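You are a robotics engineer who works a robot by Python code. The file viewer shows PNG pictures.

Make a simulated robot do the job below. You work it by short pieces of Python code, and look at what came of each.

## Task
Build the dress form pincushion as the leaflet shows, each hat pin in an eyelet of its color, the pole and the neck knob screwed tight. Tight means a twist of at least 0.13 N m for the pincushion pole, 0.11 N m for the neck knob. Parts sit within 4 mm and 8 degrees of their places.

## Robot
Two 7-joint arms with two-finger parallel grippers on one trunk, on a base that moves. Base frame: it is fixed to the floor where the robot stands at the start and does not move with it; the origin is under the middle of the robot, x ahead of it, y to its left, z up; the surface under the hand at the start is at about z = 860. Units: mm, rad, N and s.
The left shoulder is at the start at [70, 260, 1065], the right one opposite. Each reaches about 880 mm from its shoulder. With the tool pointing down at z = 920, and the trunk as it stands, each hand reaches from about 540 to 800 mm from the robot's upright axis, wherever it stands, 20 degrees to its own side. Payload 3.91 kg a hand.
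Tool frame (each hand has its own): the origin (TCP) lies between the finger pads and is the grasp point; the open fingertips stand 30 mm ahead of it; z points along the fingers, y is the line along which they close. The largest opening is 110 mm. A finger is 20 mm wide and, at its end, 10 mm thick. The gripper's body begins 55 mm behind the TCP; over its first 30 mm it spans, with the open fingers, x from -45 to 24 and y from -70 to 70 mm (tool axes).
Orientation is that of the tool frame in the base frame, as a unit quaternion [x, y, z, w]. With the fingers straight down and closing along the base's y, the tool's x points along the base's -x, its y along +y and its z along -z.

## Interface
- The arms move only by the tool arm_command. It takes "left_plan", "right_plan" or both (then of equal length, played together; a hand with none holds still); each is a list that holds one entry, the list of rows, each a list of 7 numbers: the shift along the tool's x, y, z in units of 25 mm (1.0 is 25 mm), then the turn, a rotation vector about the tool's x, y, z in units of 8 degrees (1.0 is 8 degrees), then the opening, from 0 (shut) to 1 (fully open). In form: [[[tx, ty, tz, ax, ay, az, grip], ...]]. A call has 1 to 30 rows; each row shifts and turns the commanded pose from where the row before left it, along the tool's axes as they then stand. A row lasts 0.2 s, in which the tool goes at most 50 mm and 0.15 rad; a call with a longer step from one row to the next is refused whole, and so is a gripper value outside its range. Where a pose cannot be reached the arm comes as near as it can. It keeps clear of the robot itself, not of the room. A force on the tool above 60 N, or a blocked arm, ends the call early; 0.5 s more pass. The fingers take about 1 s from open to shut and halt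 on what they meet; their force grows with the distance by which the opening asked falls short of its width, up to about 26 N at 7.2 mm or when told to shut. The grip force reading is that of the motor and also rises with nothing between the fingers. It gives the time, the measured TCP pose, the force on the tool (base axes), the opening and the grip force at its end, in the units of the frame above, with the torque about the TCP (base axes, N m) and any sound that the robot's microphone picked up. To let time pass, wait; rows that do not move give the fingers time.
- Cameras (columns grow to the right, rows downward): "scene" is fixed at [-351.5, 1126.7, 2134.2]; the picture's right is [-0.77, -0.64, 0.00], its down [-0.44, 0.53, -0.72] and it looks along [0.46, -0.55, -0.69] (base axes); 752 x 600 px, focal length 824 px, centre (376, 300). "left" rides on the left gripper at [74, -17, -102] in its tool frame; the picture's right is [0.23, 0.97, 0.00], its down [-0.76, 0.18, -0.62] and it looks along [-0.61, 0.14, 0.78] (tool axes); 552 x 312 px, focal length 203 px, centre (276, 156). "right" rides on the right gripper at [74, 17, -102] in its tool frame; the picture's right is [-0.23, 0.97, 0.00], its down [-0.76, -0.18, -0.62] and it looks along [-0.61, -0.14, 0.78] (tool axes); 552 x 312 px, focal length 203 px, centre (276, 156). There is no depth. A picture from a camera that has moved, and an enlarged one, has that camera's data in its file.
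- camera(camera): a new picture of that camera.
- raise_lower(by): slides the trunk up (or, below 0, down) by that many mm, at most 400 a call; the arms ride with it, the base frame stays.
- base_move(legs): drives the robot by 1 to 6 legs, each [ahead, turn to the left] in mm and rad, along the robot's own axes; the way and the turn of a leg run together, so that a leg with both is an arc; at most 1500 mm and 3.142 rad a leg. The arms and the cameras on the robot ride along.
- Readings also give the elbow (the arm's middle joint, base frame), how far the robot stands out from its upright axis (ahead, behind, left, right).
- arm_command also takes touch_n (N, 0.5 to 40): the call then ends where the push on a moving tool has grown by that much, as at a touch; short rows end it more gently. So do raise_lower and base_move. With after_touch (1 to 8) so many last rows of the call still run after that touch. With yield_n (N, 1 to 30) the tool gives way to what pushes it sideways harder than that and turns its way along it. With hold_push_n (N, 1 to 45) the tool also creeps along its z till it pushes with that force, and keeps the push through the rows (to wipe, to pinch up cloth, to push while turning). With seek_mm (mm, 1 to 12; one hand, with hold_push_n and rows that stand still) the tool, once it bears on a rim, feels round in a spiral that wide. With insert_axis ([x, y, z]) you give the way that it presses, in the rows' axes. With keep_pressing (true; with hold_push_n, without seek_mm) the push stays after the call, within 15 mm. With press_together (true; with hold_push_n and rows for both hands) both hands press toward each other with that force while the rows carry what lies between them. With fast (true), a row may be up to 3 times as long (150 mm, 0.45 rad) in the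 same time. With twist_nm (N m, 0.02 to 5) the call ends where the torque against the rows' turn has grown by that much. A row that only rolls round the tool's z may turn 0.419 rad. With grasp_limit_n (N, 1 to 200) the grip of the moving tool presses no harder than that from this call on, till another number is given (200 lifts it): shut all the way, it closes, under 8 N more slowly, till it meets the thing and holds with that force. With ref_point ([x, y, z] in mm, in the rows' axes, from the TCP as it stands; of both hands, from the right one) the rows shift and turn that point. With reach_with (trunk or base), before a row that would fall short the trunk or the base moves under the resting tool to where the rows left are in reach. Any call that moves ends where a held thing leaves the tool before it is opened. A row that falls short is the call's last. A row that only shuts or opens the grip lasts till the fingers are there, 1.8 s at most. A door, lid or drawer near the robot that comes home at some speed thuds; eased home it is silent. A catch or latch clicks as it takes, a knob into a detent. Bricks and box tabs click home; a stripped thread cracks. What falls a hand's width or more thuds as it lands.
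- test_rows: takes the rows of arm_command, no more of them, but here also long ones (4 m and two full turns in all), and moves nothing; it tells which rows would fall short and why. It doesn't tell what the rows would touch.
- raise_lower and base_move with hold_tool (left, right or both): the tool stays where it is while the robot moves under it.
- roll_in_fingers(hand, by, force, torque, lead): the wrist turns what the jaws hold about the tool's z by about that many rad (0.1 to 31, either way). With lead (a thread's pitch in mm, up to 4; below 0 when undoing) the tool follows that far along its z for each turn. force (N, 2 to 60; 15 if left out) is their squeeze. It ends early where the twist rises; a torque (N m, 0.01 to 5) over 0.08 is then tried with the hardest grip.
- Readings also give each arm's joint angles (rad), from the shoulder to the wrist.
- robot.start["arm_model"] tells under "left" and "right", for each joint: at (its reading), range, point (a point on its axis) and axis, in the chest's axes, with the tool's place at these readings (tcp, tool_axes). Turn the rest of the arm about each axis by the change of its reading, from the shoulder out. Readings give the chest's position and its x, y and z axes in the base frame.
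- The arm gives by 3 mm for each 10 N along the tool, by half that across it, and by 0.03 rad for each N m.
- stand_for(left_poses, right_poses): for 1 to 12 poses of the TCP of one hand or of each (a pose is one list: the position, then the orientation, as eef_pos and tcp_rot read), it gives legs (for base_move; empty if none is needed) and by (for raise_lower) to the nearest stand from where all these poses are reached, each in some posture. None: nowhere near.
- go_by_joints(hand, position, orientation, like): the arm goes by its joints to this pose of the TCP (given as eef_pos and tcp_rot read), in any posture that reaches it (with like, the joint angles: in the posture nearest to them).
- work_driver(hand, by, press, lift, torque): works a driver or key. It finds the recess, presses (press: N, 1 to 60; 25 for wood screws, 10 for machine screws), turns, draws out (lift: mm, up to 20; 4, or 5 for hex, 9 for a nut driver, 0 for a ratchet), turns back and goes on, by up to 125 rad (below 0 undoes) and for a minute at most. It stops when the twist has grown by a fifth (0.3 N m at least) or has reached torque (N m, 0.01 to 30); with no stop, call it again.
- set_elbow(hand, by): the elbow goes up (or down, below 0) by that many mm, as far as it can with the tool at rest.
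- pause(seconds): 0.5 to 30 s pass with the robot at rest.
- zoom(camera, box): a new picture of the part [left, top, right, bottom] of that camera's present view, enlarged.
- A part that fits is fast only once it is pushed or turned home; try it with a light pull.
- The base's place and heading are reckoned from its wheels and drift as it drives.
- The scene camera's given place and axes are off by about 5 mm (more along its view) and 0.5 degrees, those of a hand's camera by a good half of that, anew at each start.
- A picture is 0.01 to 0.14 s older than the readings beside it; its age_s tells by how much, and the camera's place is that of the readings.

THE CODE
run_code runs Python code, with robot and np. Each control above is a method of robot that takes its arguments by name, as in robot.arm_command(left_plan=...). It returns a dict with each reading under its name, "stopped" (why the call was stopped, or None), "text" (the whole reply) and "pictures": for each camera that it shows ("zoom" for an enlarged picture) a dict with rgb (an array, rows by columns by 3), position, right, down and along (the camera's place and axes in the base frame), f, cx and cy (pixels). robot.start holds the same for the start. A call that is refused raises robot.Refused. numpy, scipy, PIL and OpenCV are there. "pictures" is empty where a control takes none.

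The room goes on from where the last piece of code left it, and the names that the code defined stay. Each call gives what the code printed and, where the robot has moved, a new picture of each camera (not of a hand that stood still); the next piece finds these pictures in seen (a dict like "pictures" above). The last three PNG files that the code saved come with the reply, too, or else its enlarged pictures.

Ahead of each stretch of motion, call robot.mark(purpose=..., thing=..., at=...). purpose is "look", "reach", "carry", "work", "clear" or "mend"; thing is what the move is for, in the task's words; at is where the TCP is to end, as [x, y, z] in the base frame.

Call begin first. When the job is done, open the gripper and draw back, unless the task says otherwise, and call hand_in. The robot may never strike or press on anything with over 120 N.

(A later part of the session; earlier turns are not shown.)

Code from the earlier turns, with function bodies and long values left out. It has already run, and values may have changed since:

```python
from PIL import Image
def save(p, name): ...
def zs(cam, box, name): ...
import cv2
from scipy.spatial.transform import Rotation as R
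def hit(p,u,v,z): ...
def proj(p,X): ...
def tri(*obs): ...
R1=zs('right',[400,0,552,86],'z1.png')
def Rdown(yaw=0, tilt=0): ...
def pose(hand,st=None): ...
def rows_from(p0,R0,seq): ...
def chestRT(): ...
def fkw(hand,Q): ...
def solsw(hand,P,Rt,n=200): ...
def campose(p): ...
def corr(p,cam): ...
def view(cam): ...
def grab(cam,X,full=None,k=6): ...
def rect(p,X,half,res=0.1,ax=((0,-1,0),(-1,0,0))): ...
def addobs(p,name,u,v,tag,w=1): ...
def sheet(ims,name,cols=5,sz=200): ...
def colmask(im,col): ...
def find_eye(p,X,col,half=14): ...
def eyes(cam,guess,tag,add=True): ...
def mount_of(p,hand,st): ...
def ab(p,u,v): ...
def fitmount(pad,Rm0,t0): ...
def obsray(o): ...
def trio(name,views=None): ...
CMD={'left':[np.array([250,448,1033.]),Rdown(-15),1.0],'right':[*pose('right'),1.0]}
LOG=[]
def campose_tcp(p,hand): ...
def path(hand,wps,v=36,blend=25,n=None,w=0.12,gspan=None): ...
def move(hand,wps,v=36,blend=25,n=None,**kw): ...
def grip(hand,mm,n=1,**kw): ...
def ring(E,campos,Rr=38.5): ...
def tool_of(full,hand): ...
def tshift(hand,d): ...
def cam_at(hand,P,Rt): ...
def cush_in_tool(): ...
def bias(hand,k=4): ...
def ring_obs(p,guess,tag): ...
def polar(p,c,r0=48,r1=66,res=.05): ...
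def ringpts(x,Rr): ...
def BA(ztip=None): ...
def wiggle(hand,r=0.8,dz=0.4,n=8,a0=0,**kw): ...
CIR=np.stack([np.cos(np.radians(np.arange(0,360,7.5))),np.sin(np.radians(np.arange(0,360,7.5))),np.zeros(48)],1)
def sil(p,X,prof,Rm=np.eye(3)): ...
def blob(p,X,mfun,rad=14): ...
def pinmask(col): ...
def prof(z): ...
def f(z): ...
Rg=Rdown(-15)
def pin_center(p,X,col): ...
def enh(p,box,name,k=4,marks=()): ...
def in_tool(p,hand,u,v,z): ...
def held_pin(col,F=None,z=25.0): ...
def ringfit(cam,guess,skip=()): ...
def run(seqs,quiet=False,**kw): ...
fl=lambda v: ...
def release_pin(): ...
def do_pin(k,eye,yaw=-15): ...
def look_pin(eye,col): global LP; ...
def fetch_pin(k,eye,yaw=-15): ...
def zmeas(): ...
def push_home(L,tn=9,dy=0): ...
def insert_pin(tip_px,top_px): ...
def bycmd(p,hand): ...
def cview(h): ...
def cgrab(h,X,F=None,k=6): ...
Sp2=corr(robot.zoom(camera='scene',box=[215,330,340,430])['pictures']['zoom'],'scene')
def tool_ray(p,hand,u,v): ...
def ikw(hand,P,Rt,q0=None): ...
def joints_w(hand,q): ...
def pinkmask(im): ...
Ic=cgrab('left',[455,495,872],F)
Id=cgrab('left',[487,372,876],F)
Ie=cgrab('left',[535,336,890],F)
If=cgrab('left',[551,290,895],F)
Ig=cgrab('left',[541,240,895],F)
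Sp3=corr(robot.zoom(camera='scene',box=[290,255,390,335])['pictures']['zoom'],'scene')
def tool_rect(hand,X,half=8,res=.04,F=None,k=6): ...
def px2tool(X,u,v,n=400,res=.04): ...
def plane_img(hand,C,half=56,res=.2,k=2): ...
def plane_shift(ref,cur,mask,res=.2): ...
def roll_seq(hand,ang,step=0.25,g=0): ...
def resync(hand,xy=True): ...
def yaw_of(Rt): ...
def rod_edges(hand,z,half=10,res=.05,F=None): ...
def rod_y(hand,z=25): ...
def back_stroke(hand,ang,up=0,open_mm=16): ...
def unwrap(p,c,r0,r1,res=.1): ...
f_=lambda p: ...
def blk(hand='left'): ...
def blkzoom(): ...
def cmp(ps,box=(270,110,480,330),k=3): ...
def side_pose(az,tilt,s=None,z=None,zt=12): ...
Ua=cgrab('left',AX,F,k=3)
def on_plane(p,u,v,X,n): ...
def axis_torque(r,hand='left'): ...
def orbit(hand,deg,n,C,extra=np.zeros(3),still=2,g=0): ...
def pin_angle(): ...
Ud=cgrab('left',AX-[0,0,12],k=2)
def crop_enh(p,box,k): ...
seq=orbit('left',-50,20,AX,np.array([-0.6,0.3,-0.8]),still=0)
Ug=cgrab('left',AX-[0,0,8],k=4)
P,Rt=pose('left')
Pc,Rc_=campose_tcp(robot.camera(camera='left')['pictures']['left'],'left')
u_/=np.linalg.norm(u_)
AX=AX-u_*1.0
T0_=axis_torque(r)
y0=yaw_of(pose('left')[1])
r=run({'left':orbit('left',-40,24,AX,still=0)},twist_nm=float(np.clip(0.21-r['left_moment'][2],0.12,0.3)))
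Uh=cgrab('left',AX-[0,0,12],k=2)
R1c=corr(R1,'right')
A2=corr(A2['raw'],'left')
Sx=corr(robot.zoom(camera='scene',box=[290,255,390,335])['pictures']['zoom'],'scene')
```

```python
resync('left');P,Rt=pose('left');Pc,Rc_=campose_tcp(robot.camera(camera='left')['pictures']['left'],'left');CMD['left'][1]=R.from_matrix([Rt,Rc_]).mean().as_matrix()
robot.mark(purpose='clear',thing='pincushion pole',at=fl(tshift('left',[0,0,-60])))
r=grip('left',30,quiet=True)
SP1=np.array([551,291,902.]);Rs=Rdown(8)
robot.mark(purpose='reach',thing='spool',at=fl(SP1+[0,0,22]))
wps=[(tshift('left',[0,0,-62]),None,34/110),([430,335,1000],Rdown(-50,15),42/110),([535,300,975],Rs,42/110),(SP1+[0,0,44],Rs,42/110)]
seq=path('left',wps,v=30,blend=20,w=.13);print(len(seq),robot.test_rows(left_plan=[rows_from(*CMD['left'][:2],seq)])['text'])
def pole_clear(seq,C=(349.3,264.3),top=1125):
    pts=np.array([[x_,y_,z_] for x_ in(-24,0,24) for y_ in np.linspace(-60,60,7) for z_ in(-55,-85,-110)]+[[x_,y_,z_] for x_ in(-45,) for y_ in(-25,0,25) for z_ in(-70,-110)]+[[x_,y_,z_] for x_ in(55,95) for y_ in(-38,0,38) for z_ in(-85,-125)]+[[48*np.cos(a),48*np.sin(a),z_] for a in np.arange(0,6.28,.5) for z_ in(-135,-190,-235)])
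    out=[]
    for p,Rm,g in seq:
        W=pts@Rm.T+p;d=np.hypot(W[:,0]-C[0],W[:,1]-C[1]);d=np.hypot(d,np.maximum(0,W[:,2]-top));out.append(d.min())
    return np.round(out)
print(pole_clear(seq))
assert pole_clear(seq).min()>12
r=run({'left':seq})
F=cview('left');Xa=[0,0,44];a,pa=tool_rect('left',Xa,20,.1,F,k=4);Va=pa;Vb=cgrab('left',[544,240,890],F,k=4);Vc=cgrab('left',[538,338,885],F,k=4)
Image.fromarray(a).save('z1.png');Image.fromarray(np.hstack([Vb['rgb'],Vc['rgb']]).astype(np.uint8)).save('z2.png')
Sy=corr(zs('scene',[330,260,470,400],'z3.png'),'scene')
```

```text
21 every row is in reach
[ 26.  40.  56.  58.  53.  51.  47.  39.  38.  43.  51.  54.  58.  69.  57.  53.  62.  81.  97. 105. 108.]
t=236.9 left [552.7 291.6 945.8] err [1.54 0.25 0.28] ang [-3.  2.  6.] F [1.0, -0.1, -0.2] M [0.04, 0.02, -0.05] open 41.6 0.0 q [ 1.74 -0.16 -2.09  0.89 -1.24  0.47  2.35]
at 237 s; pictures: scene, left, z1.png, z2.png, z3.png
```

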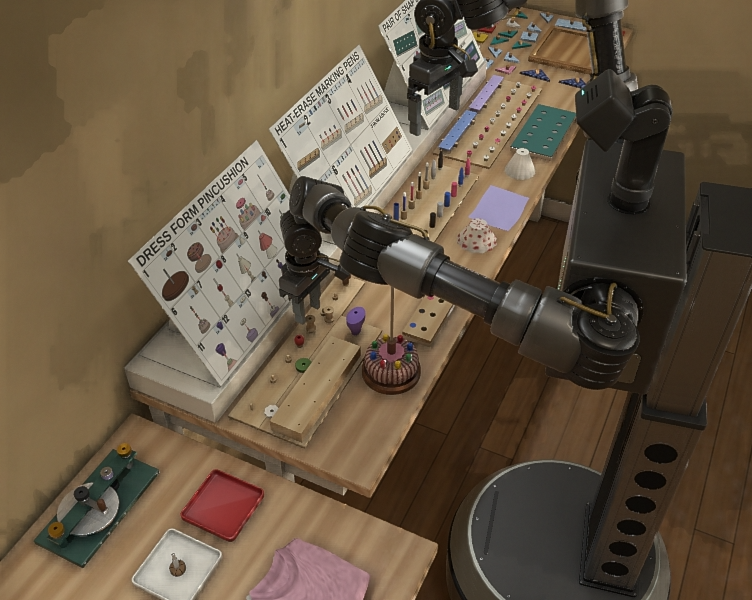

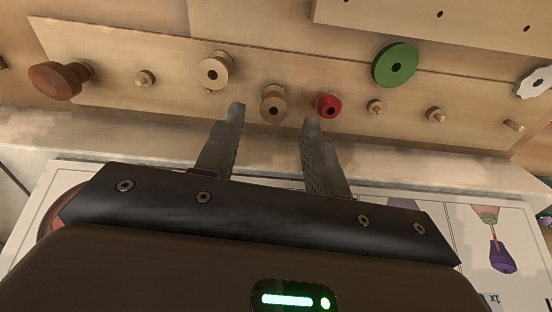

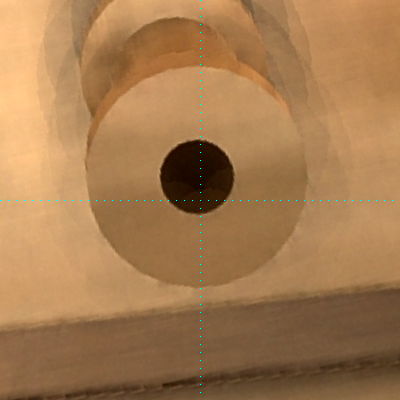

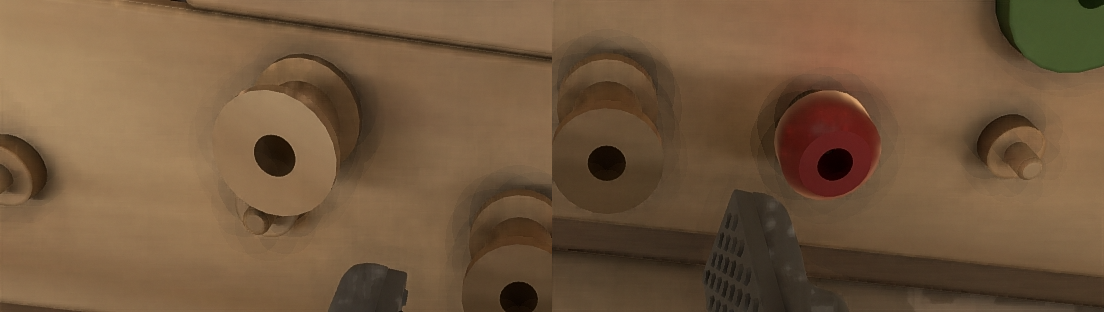

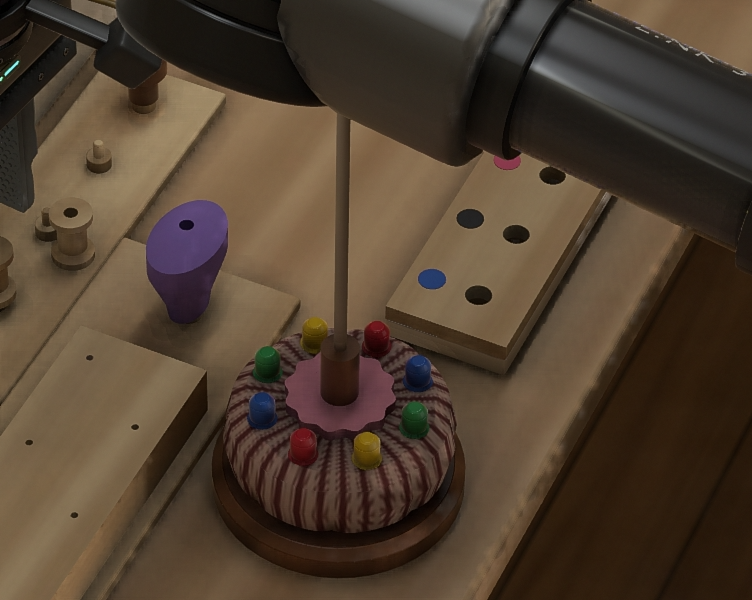

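```python
def rebase(hand,k=0.6):
    e=(LOG[-1][2]+LOG[-1][3])/2-[0,0,.4];CMD[hand][0]=CMD[hand][0]+k*e;return k*e
Xw=CMD['left'][0]+CMD['left'][1]@px2tool(Xa,197,177,res=.1);uv=proj(Va,Xw)
e=rebase('left');Va=bycmd(Va,'left');Vb=bycmd(Vb,'left');Vc=bycmd(Vc,'left')
print('sp1',tri((Va,*uv),(If,240,187)),tri((Va,*uv),(Sp3,152,476)),tri((Va,*uv),(R1c,179,250)))
print('sp2',tri((Vb,274.5,155.5),(Sy,71,213)),tri((Vb,274.5,155.5),(A2,360,281)))
print('bead',tri((Vc,283,164),(Ie,299,183)),tri((Vc,283,164),(Sp2,505,44)))
for z in (895,897,899): print(z,np.linalg.norm(hit(Vb,213,145,z)-hit(Vb,337,166,z)))
```

```text
sp1 (array([550.4 , 290.79, 901.34]), [0.4, 0.4]) (array([549.53, 290.42, 904.81]), [1.1, 1.1]) (array([549.29, 290.12, 904.66]), [0.8, 0.8])
sp2 (array([541.67, 241.5 , 899.38]), [0.8, 0.8]) (array([541.24, 241.73, 899.89]), [0.8, 0.8])
bead (array([538.11, 337.48, 889.74]), [0.3, 0.3]) (array([538.12, 336.76, 892.24]), [1.2, 1.2])
895 22.016249401540154
897 21.7257604628045
899 21.4352715240688
at 237 s; pictures: none, as the robot has not moved
```

```python
G=np.array([549.9,290.6,927.5])
r=move('left',[(G,None,36/110)],v=10);r=grip('left',0)
assert 19<r['left_opening']<23
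TIP=np.array([349.6,264.4,1119.5])
robot.mark(purpose='carry',thing='spool',at=fl(TIP-[0,0,50]))
H=TIP-Rg@[18,0,0]+[0,0,62]
seq=path('left',[(G+[0,0,26],None,None),([505,275,1100],Rdown(-3),None),(H+[45,-6,8],Rg,None),(H,Rg,None)],v=34,blend=22);print(pole_clear(seq))
assert pole_clear(seq).min()>20
r=run({'left':seq})
def look_thread(ztop,zbot,xoff=18,ztip=None,hand='left',half=16):
    global LT
    P,Rt,_=CMD[hand];F=cview(hand);tt=Rt.T@(TIP-P);Xa=[0,0,ztop];Xb=np.round(tt,1);Xc=[0,0,zbot];res=half/200
    k=6 if half<=16 else 3
    a,pa=tool_rect(hand,Xa,half,res,F,k);b,pb=tool_rect(hand,Xb,8,.04,F);c,_=tool_rect(hand,Xc,half,res,F,k)
    Image.fromarray(np.hstack([a,b,c])).save('z1.png');LT=dict(Xa=Xa,Xb=Xb,Xc=Xc,res=res,pb=pb,pa=pa,hand=hand);print('Xb',Xb)
look_thread(24.5,54.5)
Sy=corr(zs('scene',[352,245,432,309],'z2.png'),'scene');print(proj(Sy,TIP))
```

```text
t=238.0 left [550.9 291.4 926.1] err [1.14 1.12 0.09] ang [-3.  2.  5.] F [0.9, 0.5, -0.4] M [0.0, 0.0, -0.02] open 36.0 0.1 q [ 1.7  -0.16 -2.09  0.89 -1.22  0.44  2.36]
t=238.8 left [551.2 291.5 925.8] err [ 1.48  1.23 -0.16] ang [-3.  3.  5.] F [0.2, -0.9, 1.2] M [-0.01, -0.01, 0.03] open 20.0 25.9 q [ 1.7  -0.16 -2.09  0.89 -1.22  0.44  2.36]
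[107. 104.  94.  85.  77.  81.  88. 100. 113. 120. 119. 113. 112.]
t=241.9 left [ 367.2  258.9 1179.7] err [ 0.2  -0.94 -0.65] ang [-1. -1.  6.] F [-0.2, 0.8, -0.2] M [0.01, -0.02, 0.01] open 19.6 25.1 q [ 2.33  0.2  -1.83  1.87 -1.25  0.68  2.55]
Xb [18. -0. 62.]
[384.02 312.32]
at 242 s; pictures: scene, left, z1.png, z2.png
```

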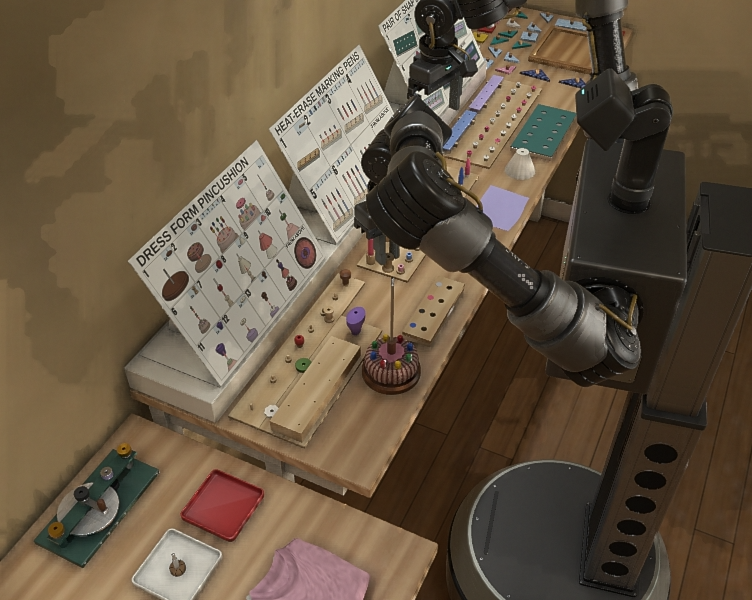

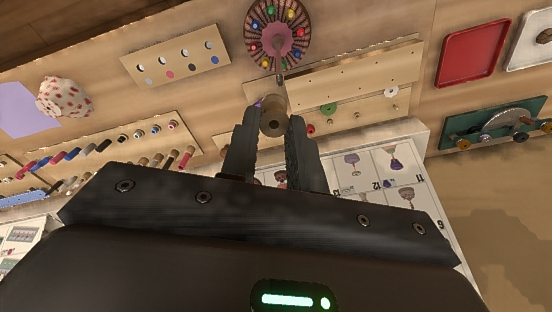

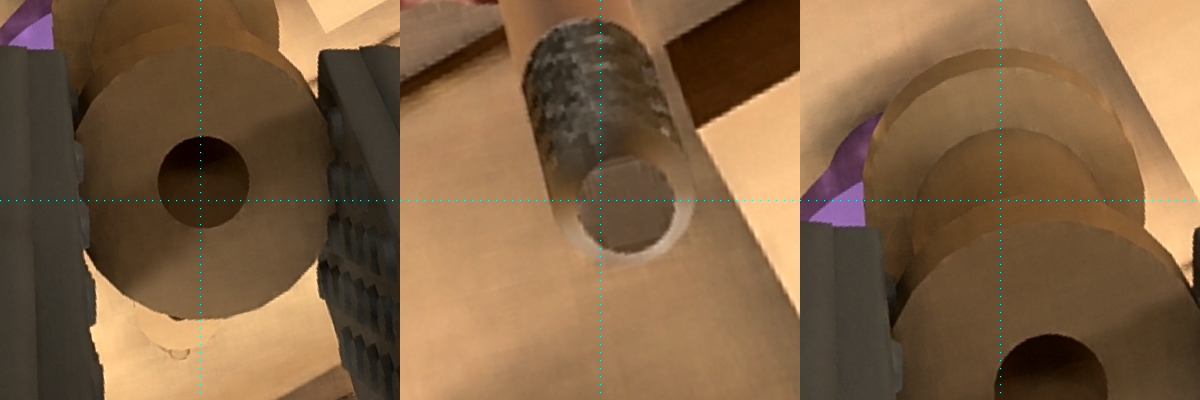

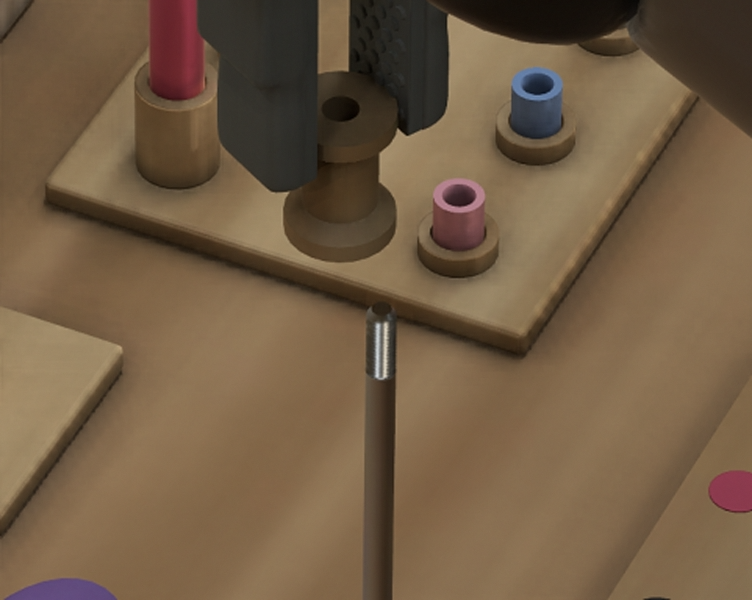

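```python
def tip_from(u,v):
    P,Rt,_=CMD[LT['hand']];return P+Rt@px2tool(LT['Xb'],u,v)
Tw=tip_from(226,207);print(Tw,tri((LT['pb'],*proj(LT['pb'],Tw)),(Sy,381,308.5)))
TIPS=hit(Sy,381,308.5,1119.5);print('tip by scene',TIPS)
bore=np.array([1.2,0.2,54.5]);d=px2tool(LT['Xb'],226,207)-bore;print(d)
r=move('left',[(tshift('left',[d[0],d[1],d[2]-3.5]),None,None)],v=9)
def scene_check(rad,zb,name='z2.png',extra=()):
    p=corr(robot.zoom(camera='scene',box=[362,252,422,300])['pictures']['zoom'],'scene');im=np.clip(np.asarray(p['rgb']).astype(float)*1.7,0,255).astype(np.uint8)
    for r_,z_ in [(rad,zb)]+list(extra):
        for u,v in proj(p,CIR*r_+[TIPS[0],TIPS[1],z_]): cv2.circle(im,(int(u),int(v)),1,(0,255,255),-1)
    Image.fromarray(im).save(name);print('px/mm',p['f']/((TIPS-p['position'])@p['along']));return p
scene_check(11,1123,extra=[(3.6,1153)]);
```

```text
[ 350.14  265.33 1119.5 ] (array([ 349.6 ,  265.32, 1121.2 ]), [0.0, 0.0])
tip by scene [ 350.82  263.88 1119.5 ]
[16.52  0.84  7.5 ]
t=242.8 left [ 351.   265.4 1176.4] err [ 0.74 -0.07 -0.37] ang [-1. -2.  5.] F [0.6, 0.2, 0.0] M [-0.05, -0.02, -0.01] open 19.6 25.9 q [ 2.33  0.24 -1.81  1.94 -1.24  0.67  2.59]
px/mm 6.841221753193472
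at 243 s; pictures: scene, left, z2.png
```

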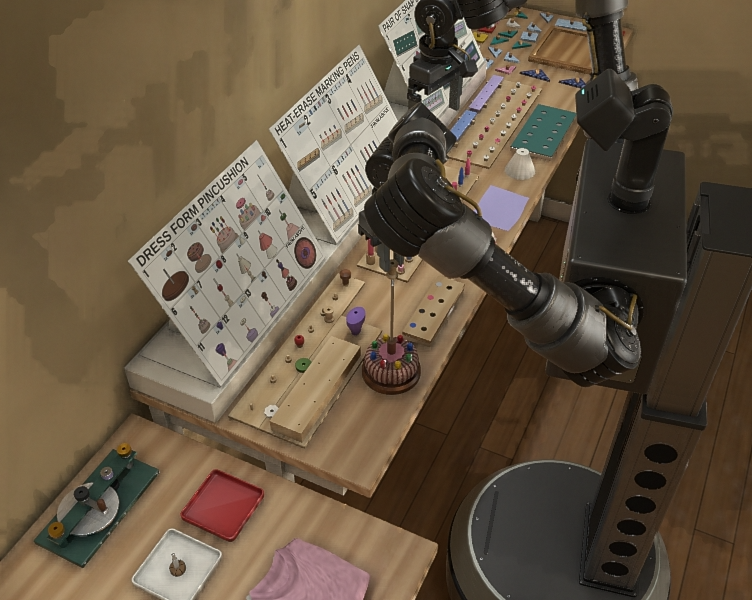

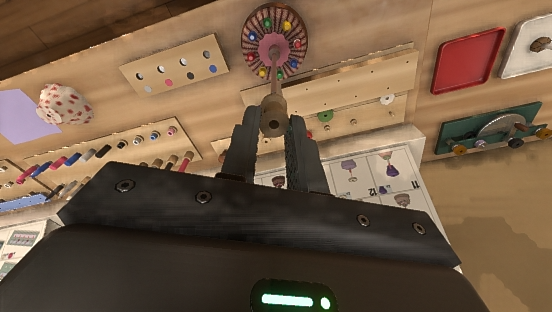

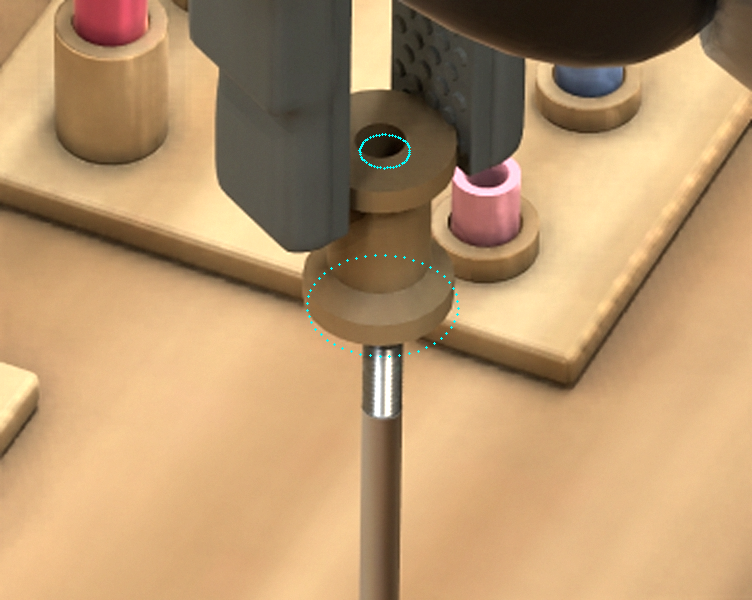

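```python
def rod_line(hand,z,name='z1.png'):
    """picture of the vertical plane through the tool's axis, square to the line of sight; returns that plane's sideways unit vector (tool frame)"""
    P,Rt,_=CMD[hand];F=cview(hand);o=Rt.T@(F['position']-P);a=np.array([-o[1],o[0],0]);a/=np.linalg.norm(a)
    X=P+Rt@[0,0,z];p=cgrab(hand,X,F);im,_=rect(p,X,20,.05,ax=(Rt@a,-Rt[:,2]));im=im[:,200:600].copy()
    c=im.astype(float);im=np.clip((c-np.percentile(c,1))/(np.percentile(c,99.5)-np.percentile(c,1))*255,0,255).astype(np.uint8);im[::8,200]=(0,255,255);im[400,::8]=(0,255,255)
    if name: Image.fromarray(im).save(name)
    return a,im
a,im=rod_line('left',95);print(a)
```

```text
[0.21 0.98 0.  ]
at 243 s; pictures: z1.png
```

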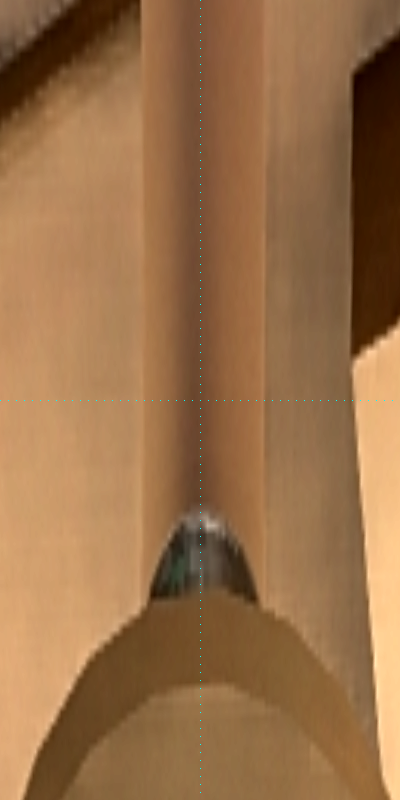

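```python
def thread_on(dxy,gap,total,hand='left',first=24,tn=2.5):
    P,Rt,g=CMD[hand];p1=P+Rt@[dxy[0],dxy[1],0];d1=min(gap+first,total)
    zs_=list(np.linspace(0,d1,int(np.ceil(d1/4))+1)[1:]);zs_=[min(1.5,gap/2)]+zs_
    z0_=P[2];r=run({hand:[(p1-[0,0,z],Rt,g) for z in zs_]},touch_n=tn)
    if r['stopped']: print('stopped after',z0_-CMD[hand][0][2]);return r
    if total>d1+.5: r=move(hand,[(p1-[0,0,total],None,None)],v=18)
    return r
r=thread_on((0.46,-0.4),5,108)
F=cview('left');save(cgrab('left',CMD['left'][0],F,k=2),'z1.png');zs('scene',[340,270,460,400],'z2.png');
```

```text
t=245.2 left [ 350.4  263.9 1148.9] err [-0.24 -0.99  0.95] ang [-2. -2.  4.] F [0.7, -0.7, -0.8] M [-0.03, -0.03, -0.02] open 19.6 26.4 q [ 2.28  0.24 -1.83  1.99 -1.2   0.59  2.63]
t=247.1 left [ 351.2  264.6 1069.7] err [0.53 0.07 0.68] ang [-1. -1.  5.] F [0.4, -0.3, 0.3] M [0.0, 0.03, 0.0] open 19.6 26.0 q [ 2.13  0.23 -1.89  2.06 -1.15  0.4   2.7 ]
at 247 s; pictures: scene, left, z1.png, z2.png
```

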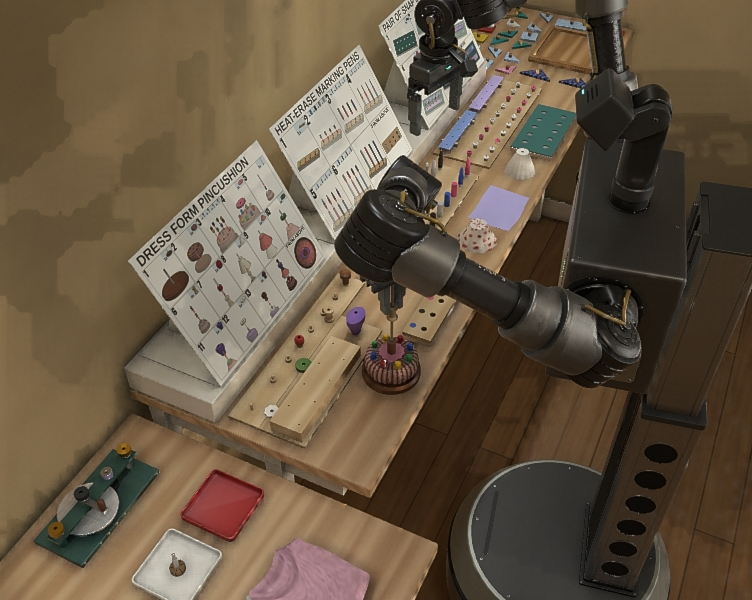

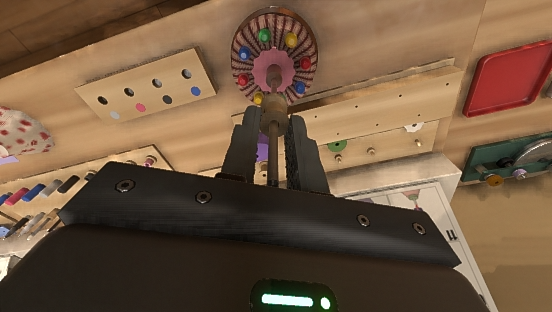

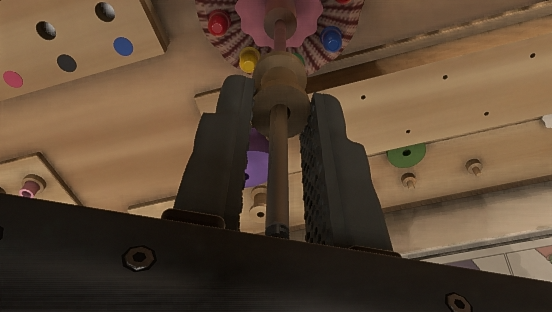

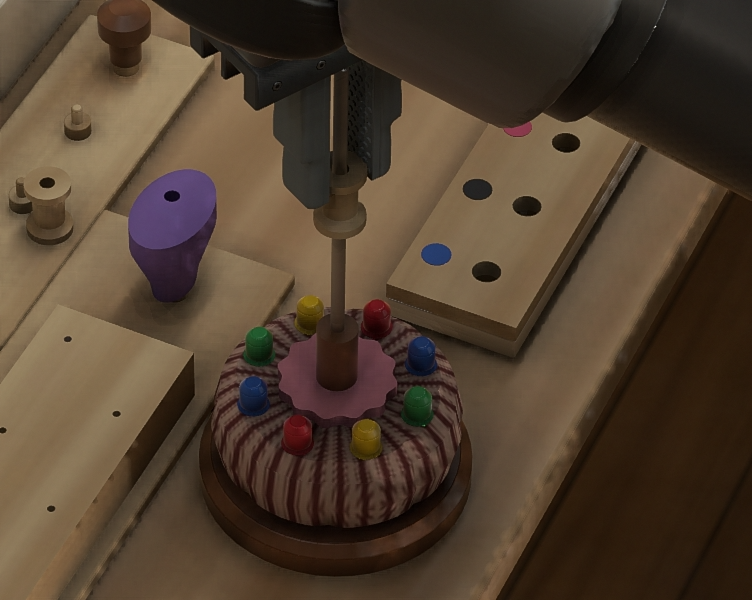

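```python
robot.mark(purpose='clear',thing='spool',at=fl(CMD['left'][0]+[30,0,25]))
r=grip('left',32,n=2)
Sy2=zs('scene',[340,290,440,400],'z2.png')
SP2=hit(Vb,274.5,155.5,896);print(SP2)
robot.mark(purpose='reach',thing='second spool',at=fl(SP2+[0,0,24.5]))
p0=CMD['left'][0].copy()
seq=path('left',[(p0+[3,-1,24],None,36/110),([480,245,1085],Rdown(0),40/110),(SP2+[0,0,90],Rs,40/110),(SP2+[0,0,44],Rs,40/110)],v=34,blend=30);print(pole_clear(seq,top=1121))
t=robot.test_rows(left_plan=[rows_from(*CMD['left'][:2],seq+[(SP2+[0,0,24],Rs,.3)])])['text'];print(t)
assert 'every row' in t and pole_clear(seq,top=1121)[2:].min()>12
r=run({'left':seq})
F=cview('left');Xa=[0,0,44];a,pa=tool_rect('left',Xa,20,.1,F,k=4);Image.fromarray(a).save('z1.png')
Vd=cgrab('left',[590,130,890],F);Ve=cgrab('left',[473,232,915],F,k=3);Image.fromarray(np.hstack([Vd['rgb'],Ve['rgb']]).astype(np.uint8)).save('z3.png')
```

```text
t=248.1 left [ 351.7  264.8 1069.9] err [1.02 0.3  0.82] ang [-1. -1.  5.] F [-0.1, 0.0, -0.3] M [0.01, 0.0, 0.03] open 31.8 0.1 q [ 2.13  0.23 -1.89  2.06 -1.15  0.4   2.7 ]
[542.2  240.54 896.  ]
[16. 28. 34. 55. 53. 57. 59. 72. 87. 93. 94. 94.]
every row is in reach
t=251.0 left [541.7 240.1 939.8] err [-0.62 -0.1   0.97] ang [-3.  3.  5.] F [0.6, 0.7, 0.3] M [-0.02, 0.01, 0.0] open 39.4 0.0 q [ 1.77 -0.22 -2.14  1.02 -1.13  0.49  2.56]
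at 251 s; pictures: scene, left, z2.png, z1.png, z3.png
```

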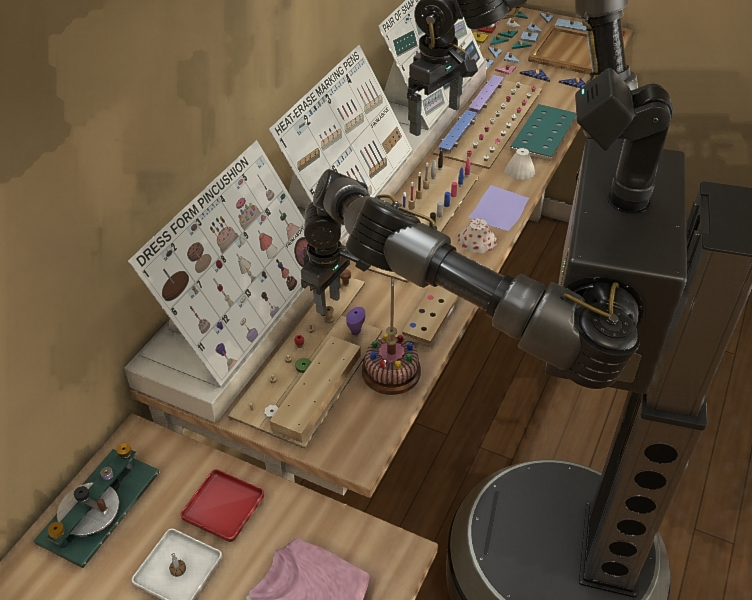

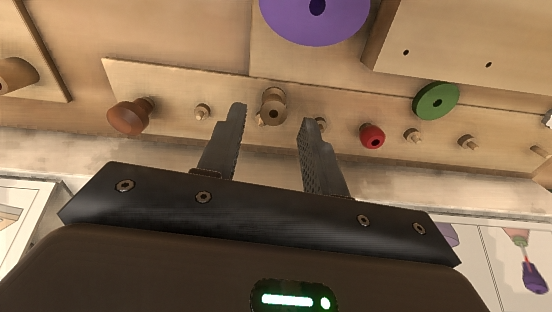

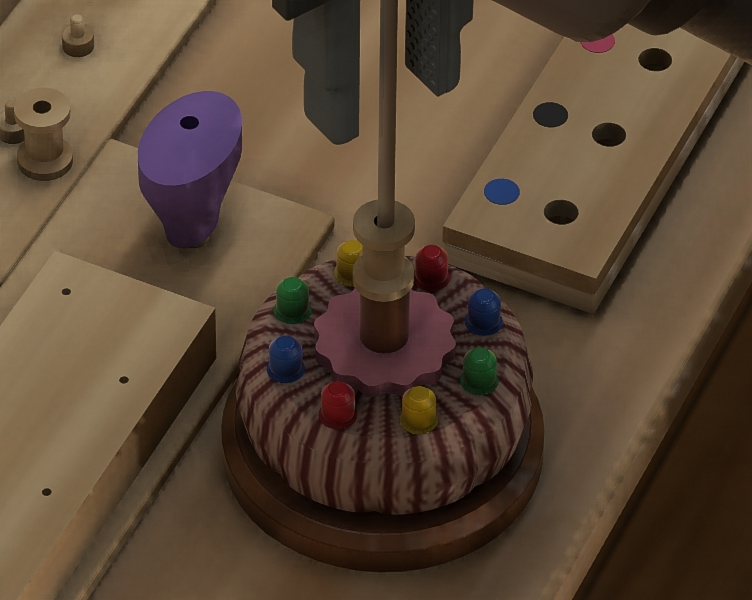

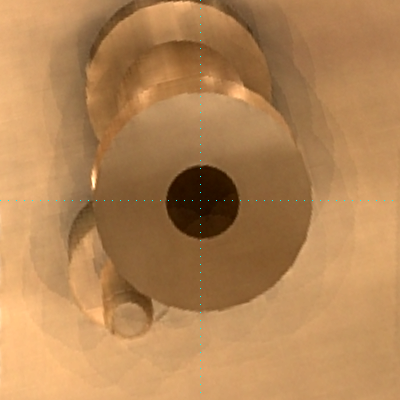

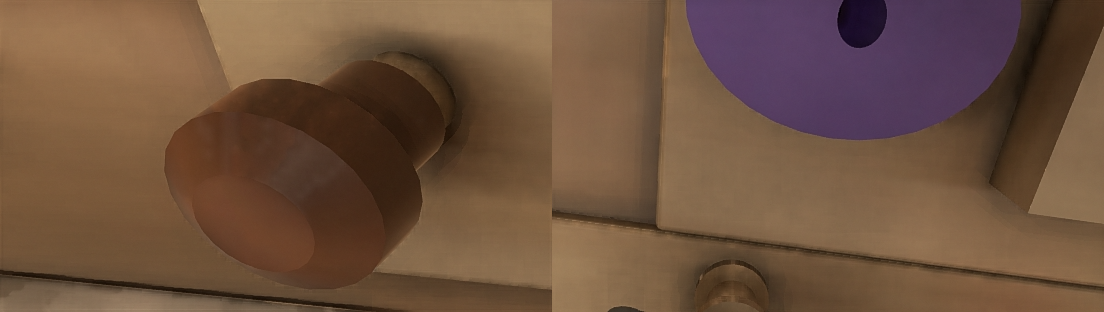

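```python
G=tshift('left',[-0.4,0.3,20.0])
r=move('left',[(G,None,36/110)],v=10);r=grip('left',0)
assert 19<r['left_opening']<23
TIP=np.array([349.5,265.3,1119.0])
robot.mark(purpose='carry',thing='second spool',at=fl(TIP-[0,0,50]))
def carry_to_tip(G,zbot,gap=5,lift=26,off=(0,0),Rt=None):
    Rt=Rg if Rt is None else Rt
    H=TIP-Rt@[off[0],off[1],0]+[0,0,zbot+gap];mid=np.r_[(0.75*G+0.25*H)[:2],max(1090,H[2]-80)]
    u=(G-H)*[1,1,0];u/=np.linalg.norm(u)
    seq=path('left',[(G+[0,0,lift],None,None),(mid,None,None),(H+u*42+[0,0,14],Rt,None),(H+[0,0,7],Rt,None),(H,Rt,None)],v=34,blend=22);c=pole_clear(seq,top=1121);print(c)
    assert c.min()>20
    return run({'left':seq})
def hover_check(ztop,zbot,rad,hr=3.6,half=16,gap=5):
    global HC
    F=cview('left');res=half/200;k=6 if half<=16 else 3
    a,_=tool_rect('left',[0,0,ztop],half,res,F,k);c,_=tool_rect('left',[0,0,zbot],half,res,F,k)
    av,im=rod_line('left',zbot+45+(rad-11)*2.5,None);Image.fromarray(np.hstack([np.vstack([a,c]),im])).save('z1.png')
    p=scene_check(rad,1119.5+gap,extra=[(hr,1119.5+gap+zbot-ztop)]);HC=dict(a=av,res=res,p=p)
    print('scene u of axis',proj(p,[[TIPS[0],TIPS[1],1119.5+gap],[TIPS[0],TIPS[1],1119.5+gap+zbot-ztop]]).round(1).tolist())
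def solve_shift(bore,rod_u,scene_du,hand='left'):
    """bore (x,y) in tool; rod centre column in the strip; scene_du: px by which the part must go right"""
    Rt=CMD[hand][1];p=HC['p'];k=p['f']/((TIPS-p['position'])@p['along']);s=(Rt.T@p['right'])[:2]
    d=np.linalg.solve(np.array([HC['a'][:2],s]),[(rod_u-200)*.05-np.dot(bore,HC['a'][:2]),scene_du/k]);print('shift',d);return d
r=carry_to_tip(G,54.5);hover_check(24.5,54.5,11)
```

```text
t=252.2 left [543.9 241.1 919.7] err [ 1.01  0.09 -0.01] ang [-4.  3.  6.] F [-0.1, 0.2, -1.1] M [0.0, 0.04, 0.02] open 36.1 0.1 q [ 1.74 -0.22 -2.15  1.   -1.11  0.47  2.55]
t=252.7 left [544.1 241.1 919.8] err [1.21 0.11 0.1 ] ang [-3.  3.  6.] F [-0.4, -0.9, 1.6] M [0.0, 0.04, -0.01] open 19.8 26.0 q [ 1.74 -0.23 -2.15  1.   -1.11  0.47  2.55]
[ 94.  91.  81.  72.  63.  66.  78.  92. 106. 110. 122. 123. 120. 113.]
t=256.0 left [ 349.6  264.8 1179. ] err [ 0.72 -0.57  0.81] ang [2. 6. 7.] F [0.2, -0.1, -0.4] M [0.01, -0.01, -0.03] open 19.8 26.2 q [ 2.35  0.24 -1.82  1.94 -1.23  0.68  2.59]
px/mm 6.841221753193472
scene u of axis [[382.9, 298.1], [385.1, 143.6]]
at 256 s; pictures: scene, left, z1.png, z2.png
```

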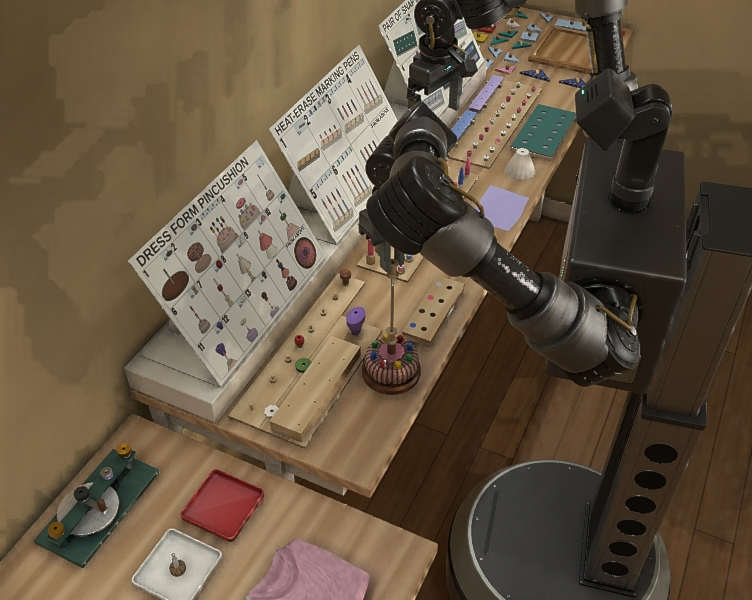

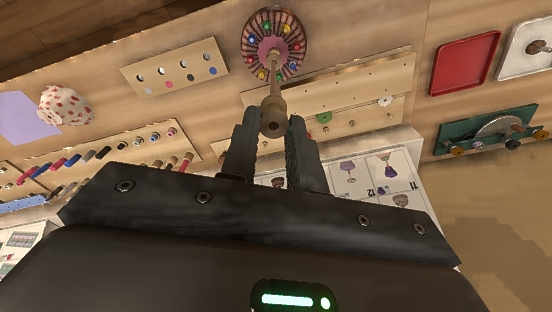

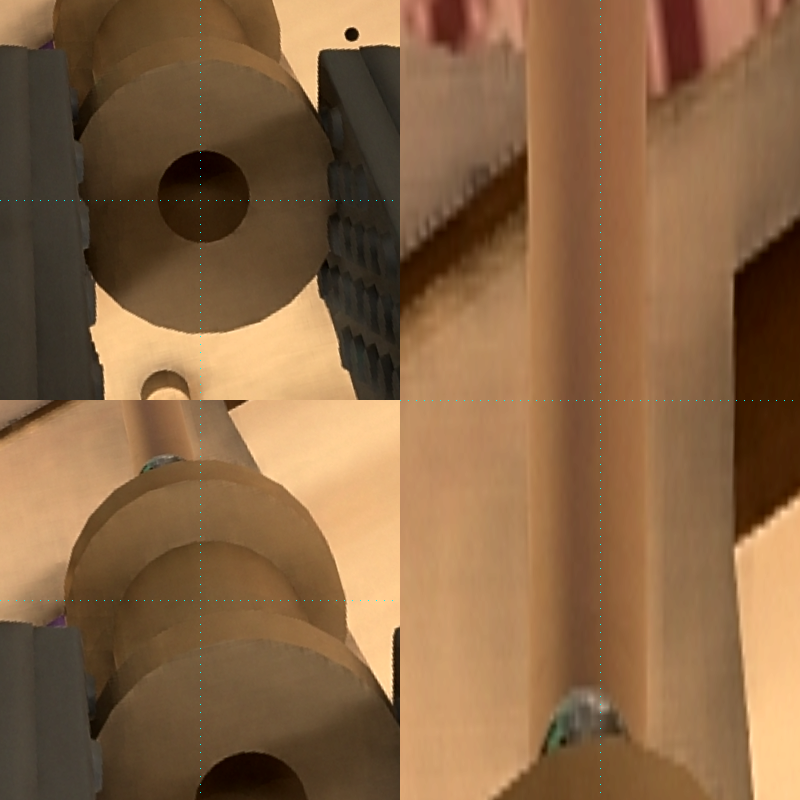

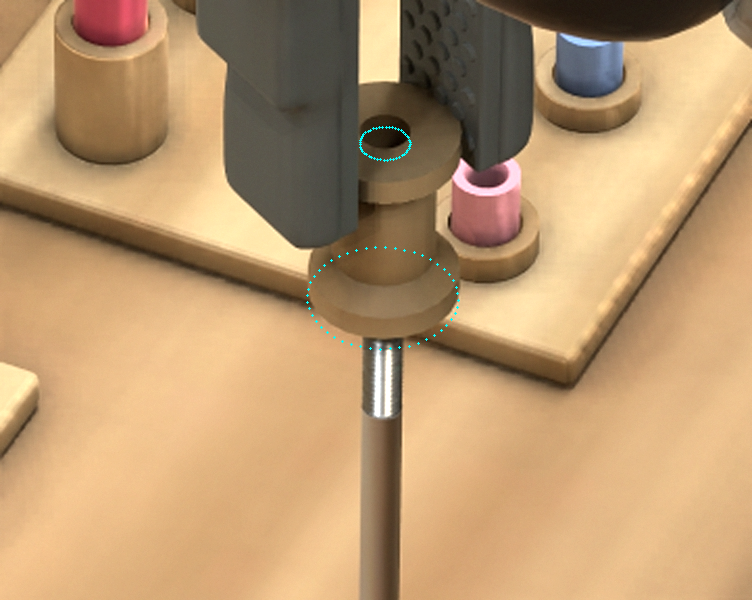

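```python
d=solve_shift((0.2,0.35),190.5,-1.3)
r=thread_on(d,7,108.5)
if not r['stopped']:
    print('tip by cmd',CMD['left'][0]+CMD['left'][1]@[0.2,0.35,0])
    robot.mark(purpose='clear',thing='second spool',at=fl(CMD['left'][0]+[30,0,25]))
    r=grip('left',32,n=2)
    Sy2=zs('scene',[340,290,440,400],'z2.png')
    BD=np.array([538.1,337.3,891.])
    robot.mark(purpose='reach',thing='red bead',at=fl(BD+[0,0,17]))
    p0=CMD['left'][0].copy()
    seq=path('left',[(p0+[3,-1,24],None,36/110),([480,285,1085],Rdown(0),38/110),(BD+[0,0,90],Rs,38/110),(BD+[0,0,44],Rs,38/110)],v=34,blend=30);c=pole_clear(seq,top=1121);print(c)
    assert c[2:].min()>12
    r=run({'left':seq})
    F=cview('left');Xa=[0,0,44];a,pa=tool_rect('left',Xa,20,.1,F,k=4);Image.fromarray(a).save('z1.png')
```

```text
shift [-1.22 -0.61]
t=258.2 left [ 349.9  264.9 1148.4] err [-0.37  0.41  1.39] ang [0. 6. 7.] F [0.0, 0.3, -0.3] M [0.06, -0.03, -0.01] open 19.8 25.5 q [ 2.29  0.24 -1.84  1.99 -1.19  0.61  2.64]
t=260.0 left [ 349.1  264.8 1070.8] err [-0.82  0.35  0.98] ang [2. 5. 7.] F [-0.5, 0.5, 0.3] M [0.03, 0.02, 0.0] open 19.8 26.0 q [ 2.15  0.22 -1.9   2.06 -1.13  0.41  2.7 ]
tip by cmd [ 350.42  264.78 1070.  ]
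t=261.1 left [ 349.1  264.7 1070.7] err [-0.82  0.25  0.93] ang [2. 5. 6.] F [0.4, 0.4, 0.0] M [0.0, 0.0, -0.02] open 32.0 0.1 q [ 2.15  0.22 -1.9   2.06 -1.13  0.41  2.7 ]
[ 17.  29.  35.  57.  55.  56.  61.  76.  94. 102. 102. 102.]
t=264.0 left [537.2 338.1 934.4] err [-0.38  0.54  0.09] ang [-5. -1.  2.] F [-0.5, 0.2, 0.5] M [0.01, 0.01, -0.01] open 37.8 0.1 q [ 1.76 -0.05 -2.18  1.03 -1.11  0.47  2.4 ]
at 264 s; pictures: scene, left, z2.png, z1.png
```

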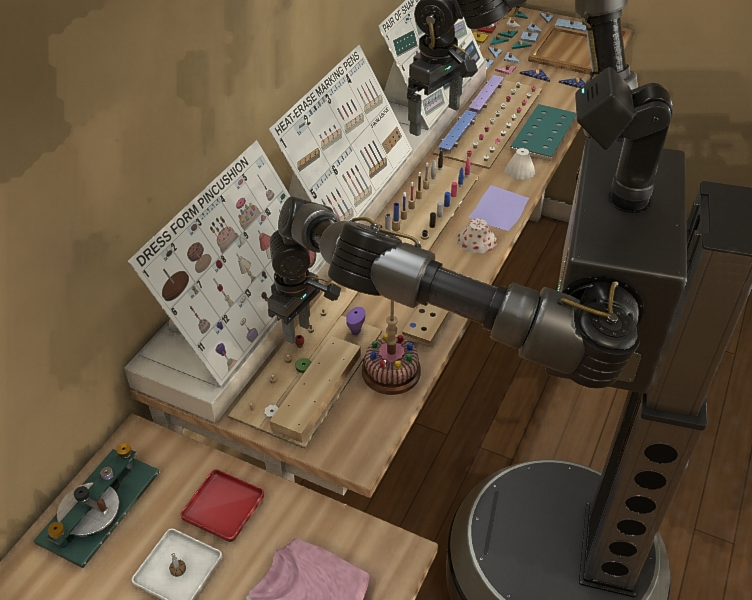

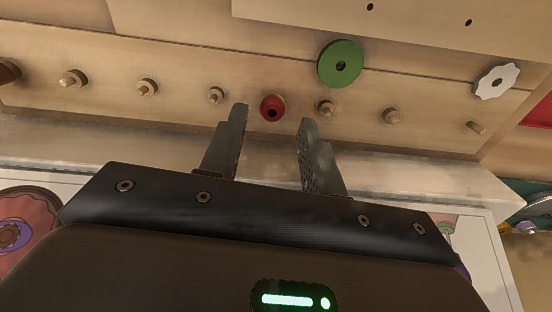

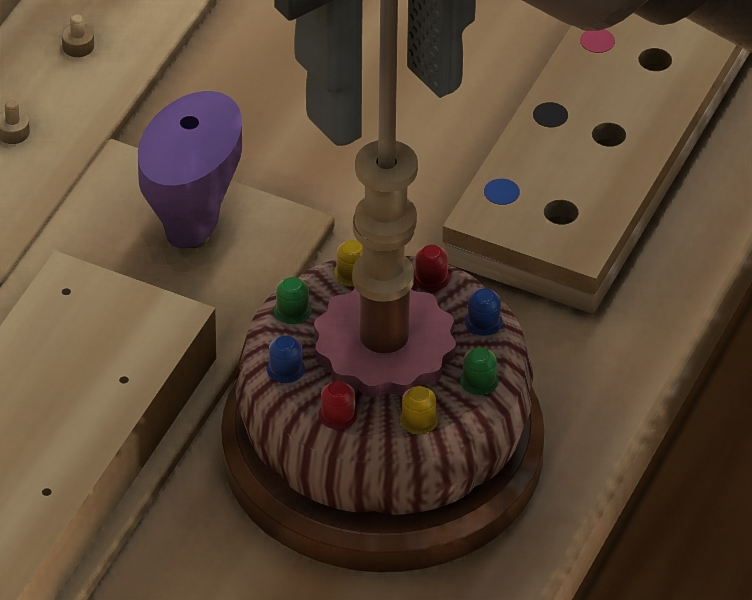

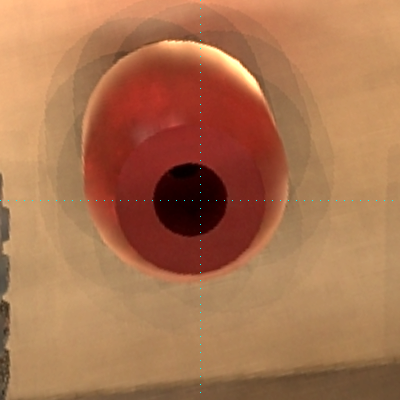

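```python
G=tshift('left',[0.1,-0.9,28.5])
r=move('left',[(G,None,34/110)],v=12);r=grip('left',0)
assert 17<r['left_opening']<23
TIP=np.array([349.9,265.0,1118.0])
robot.mark(purpose='carry',thing='red bead',at=fl(TIP-[0,0,49]))
r=carry_to_tip(G,33.5);hover_check(15.5,33.5,7.5);
```

```text
t=265.3 left [537.3 337.1 906.2] err [-0.61  1.36  0.61] ang [-3.  2.  3.] F [-0.3, 0.7, -0.8] M [-0.01, -0.01, -0.01] open 35.0 0.1 q [ 1.71 -0.06 -2.19  0.99 -1.09  0.45  2.39]
t=266.1 left [537.5 337.1 906. ] err [-0.36  1.37  0.41] ang [-3.  2.  3.] F [0.2, 0.4, -0.9] M [-0.01, -0.03, -0.01] open 20.2 26.1 q [ 1.71 -0.06 -2.19  0.99 -1.09  0.45  2.39]
[102.  99.  90.  80.  71.  67.  73.  77.  92.  91. 100. 102.  98.  91.]
t=269.4 left [ 350.1  264.8 1156. ] err [-0.43 -0.17 -0.14] ang [-5.  2.  3.] F [-0.6, 0.7, -0.2] M [-0.01, 0.0, -0.01] open 20.2 25.9 q [ 2.3   0.25 -1.83  1.98 -1.21  0.62  2.63]
px/mm 6.841221753193472
scene u of axis [[382.9, 298.1], [384.2, 205.9]]
at 269 s; pictures: scene, left, z1.png, z2.png
```

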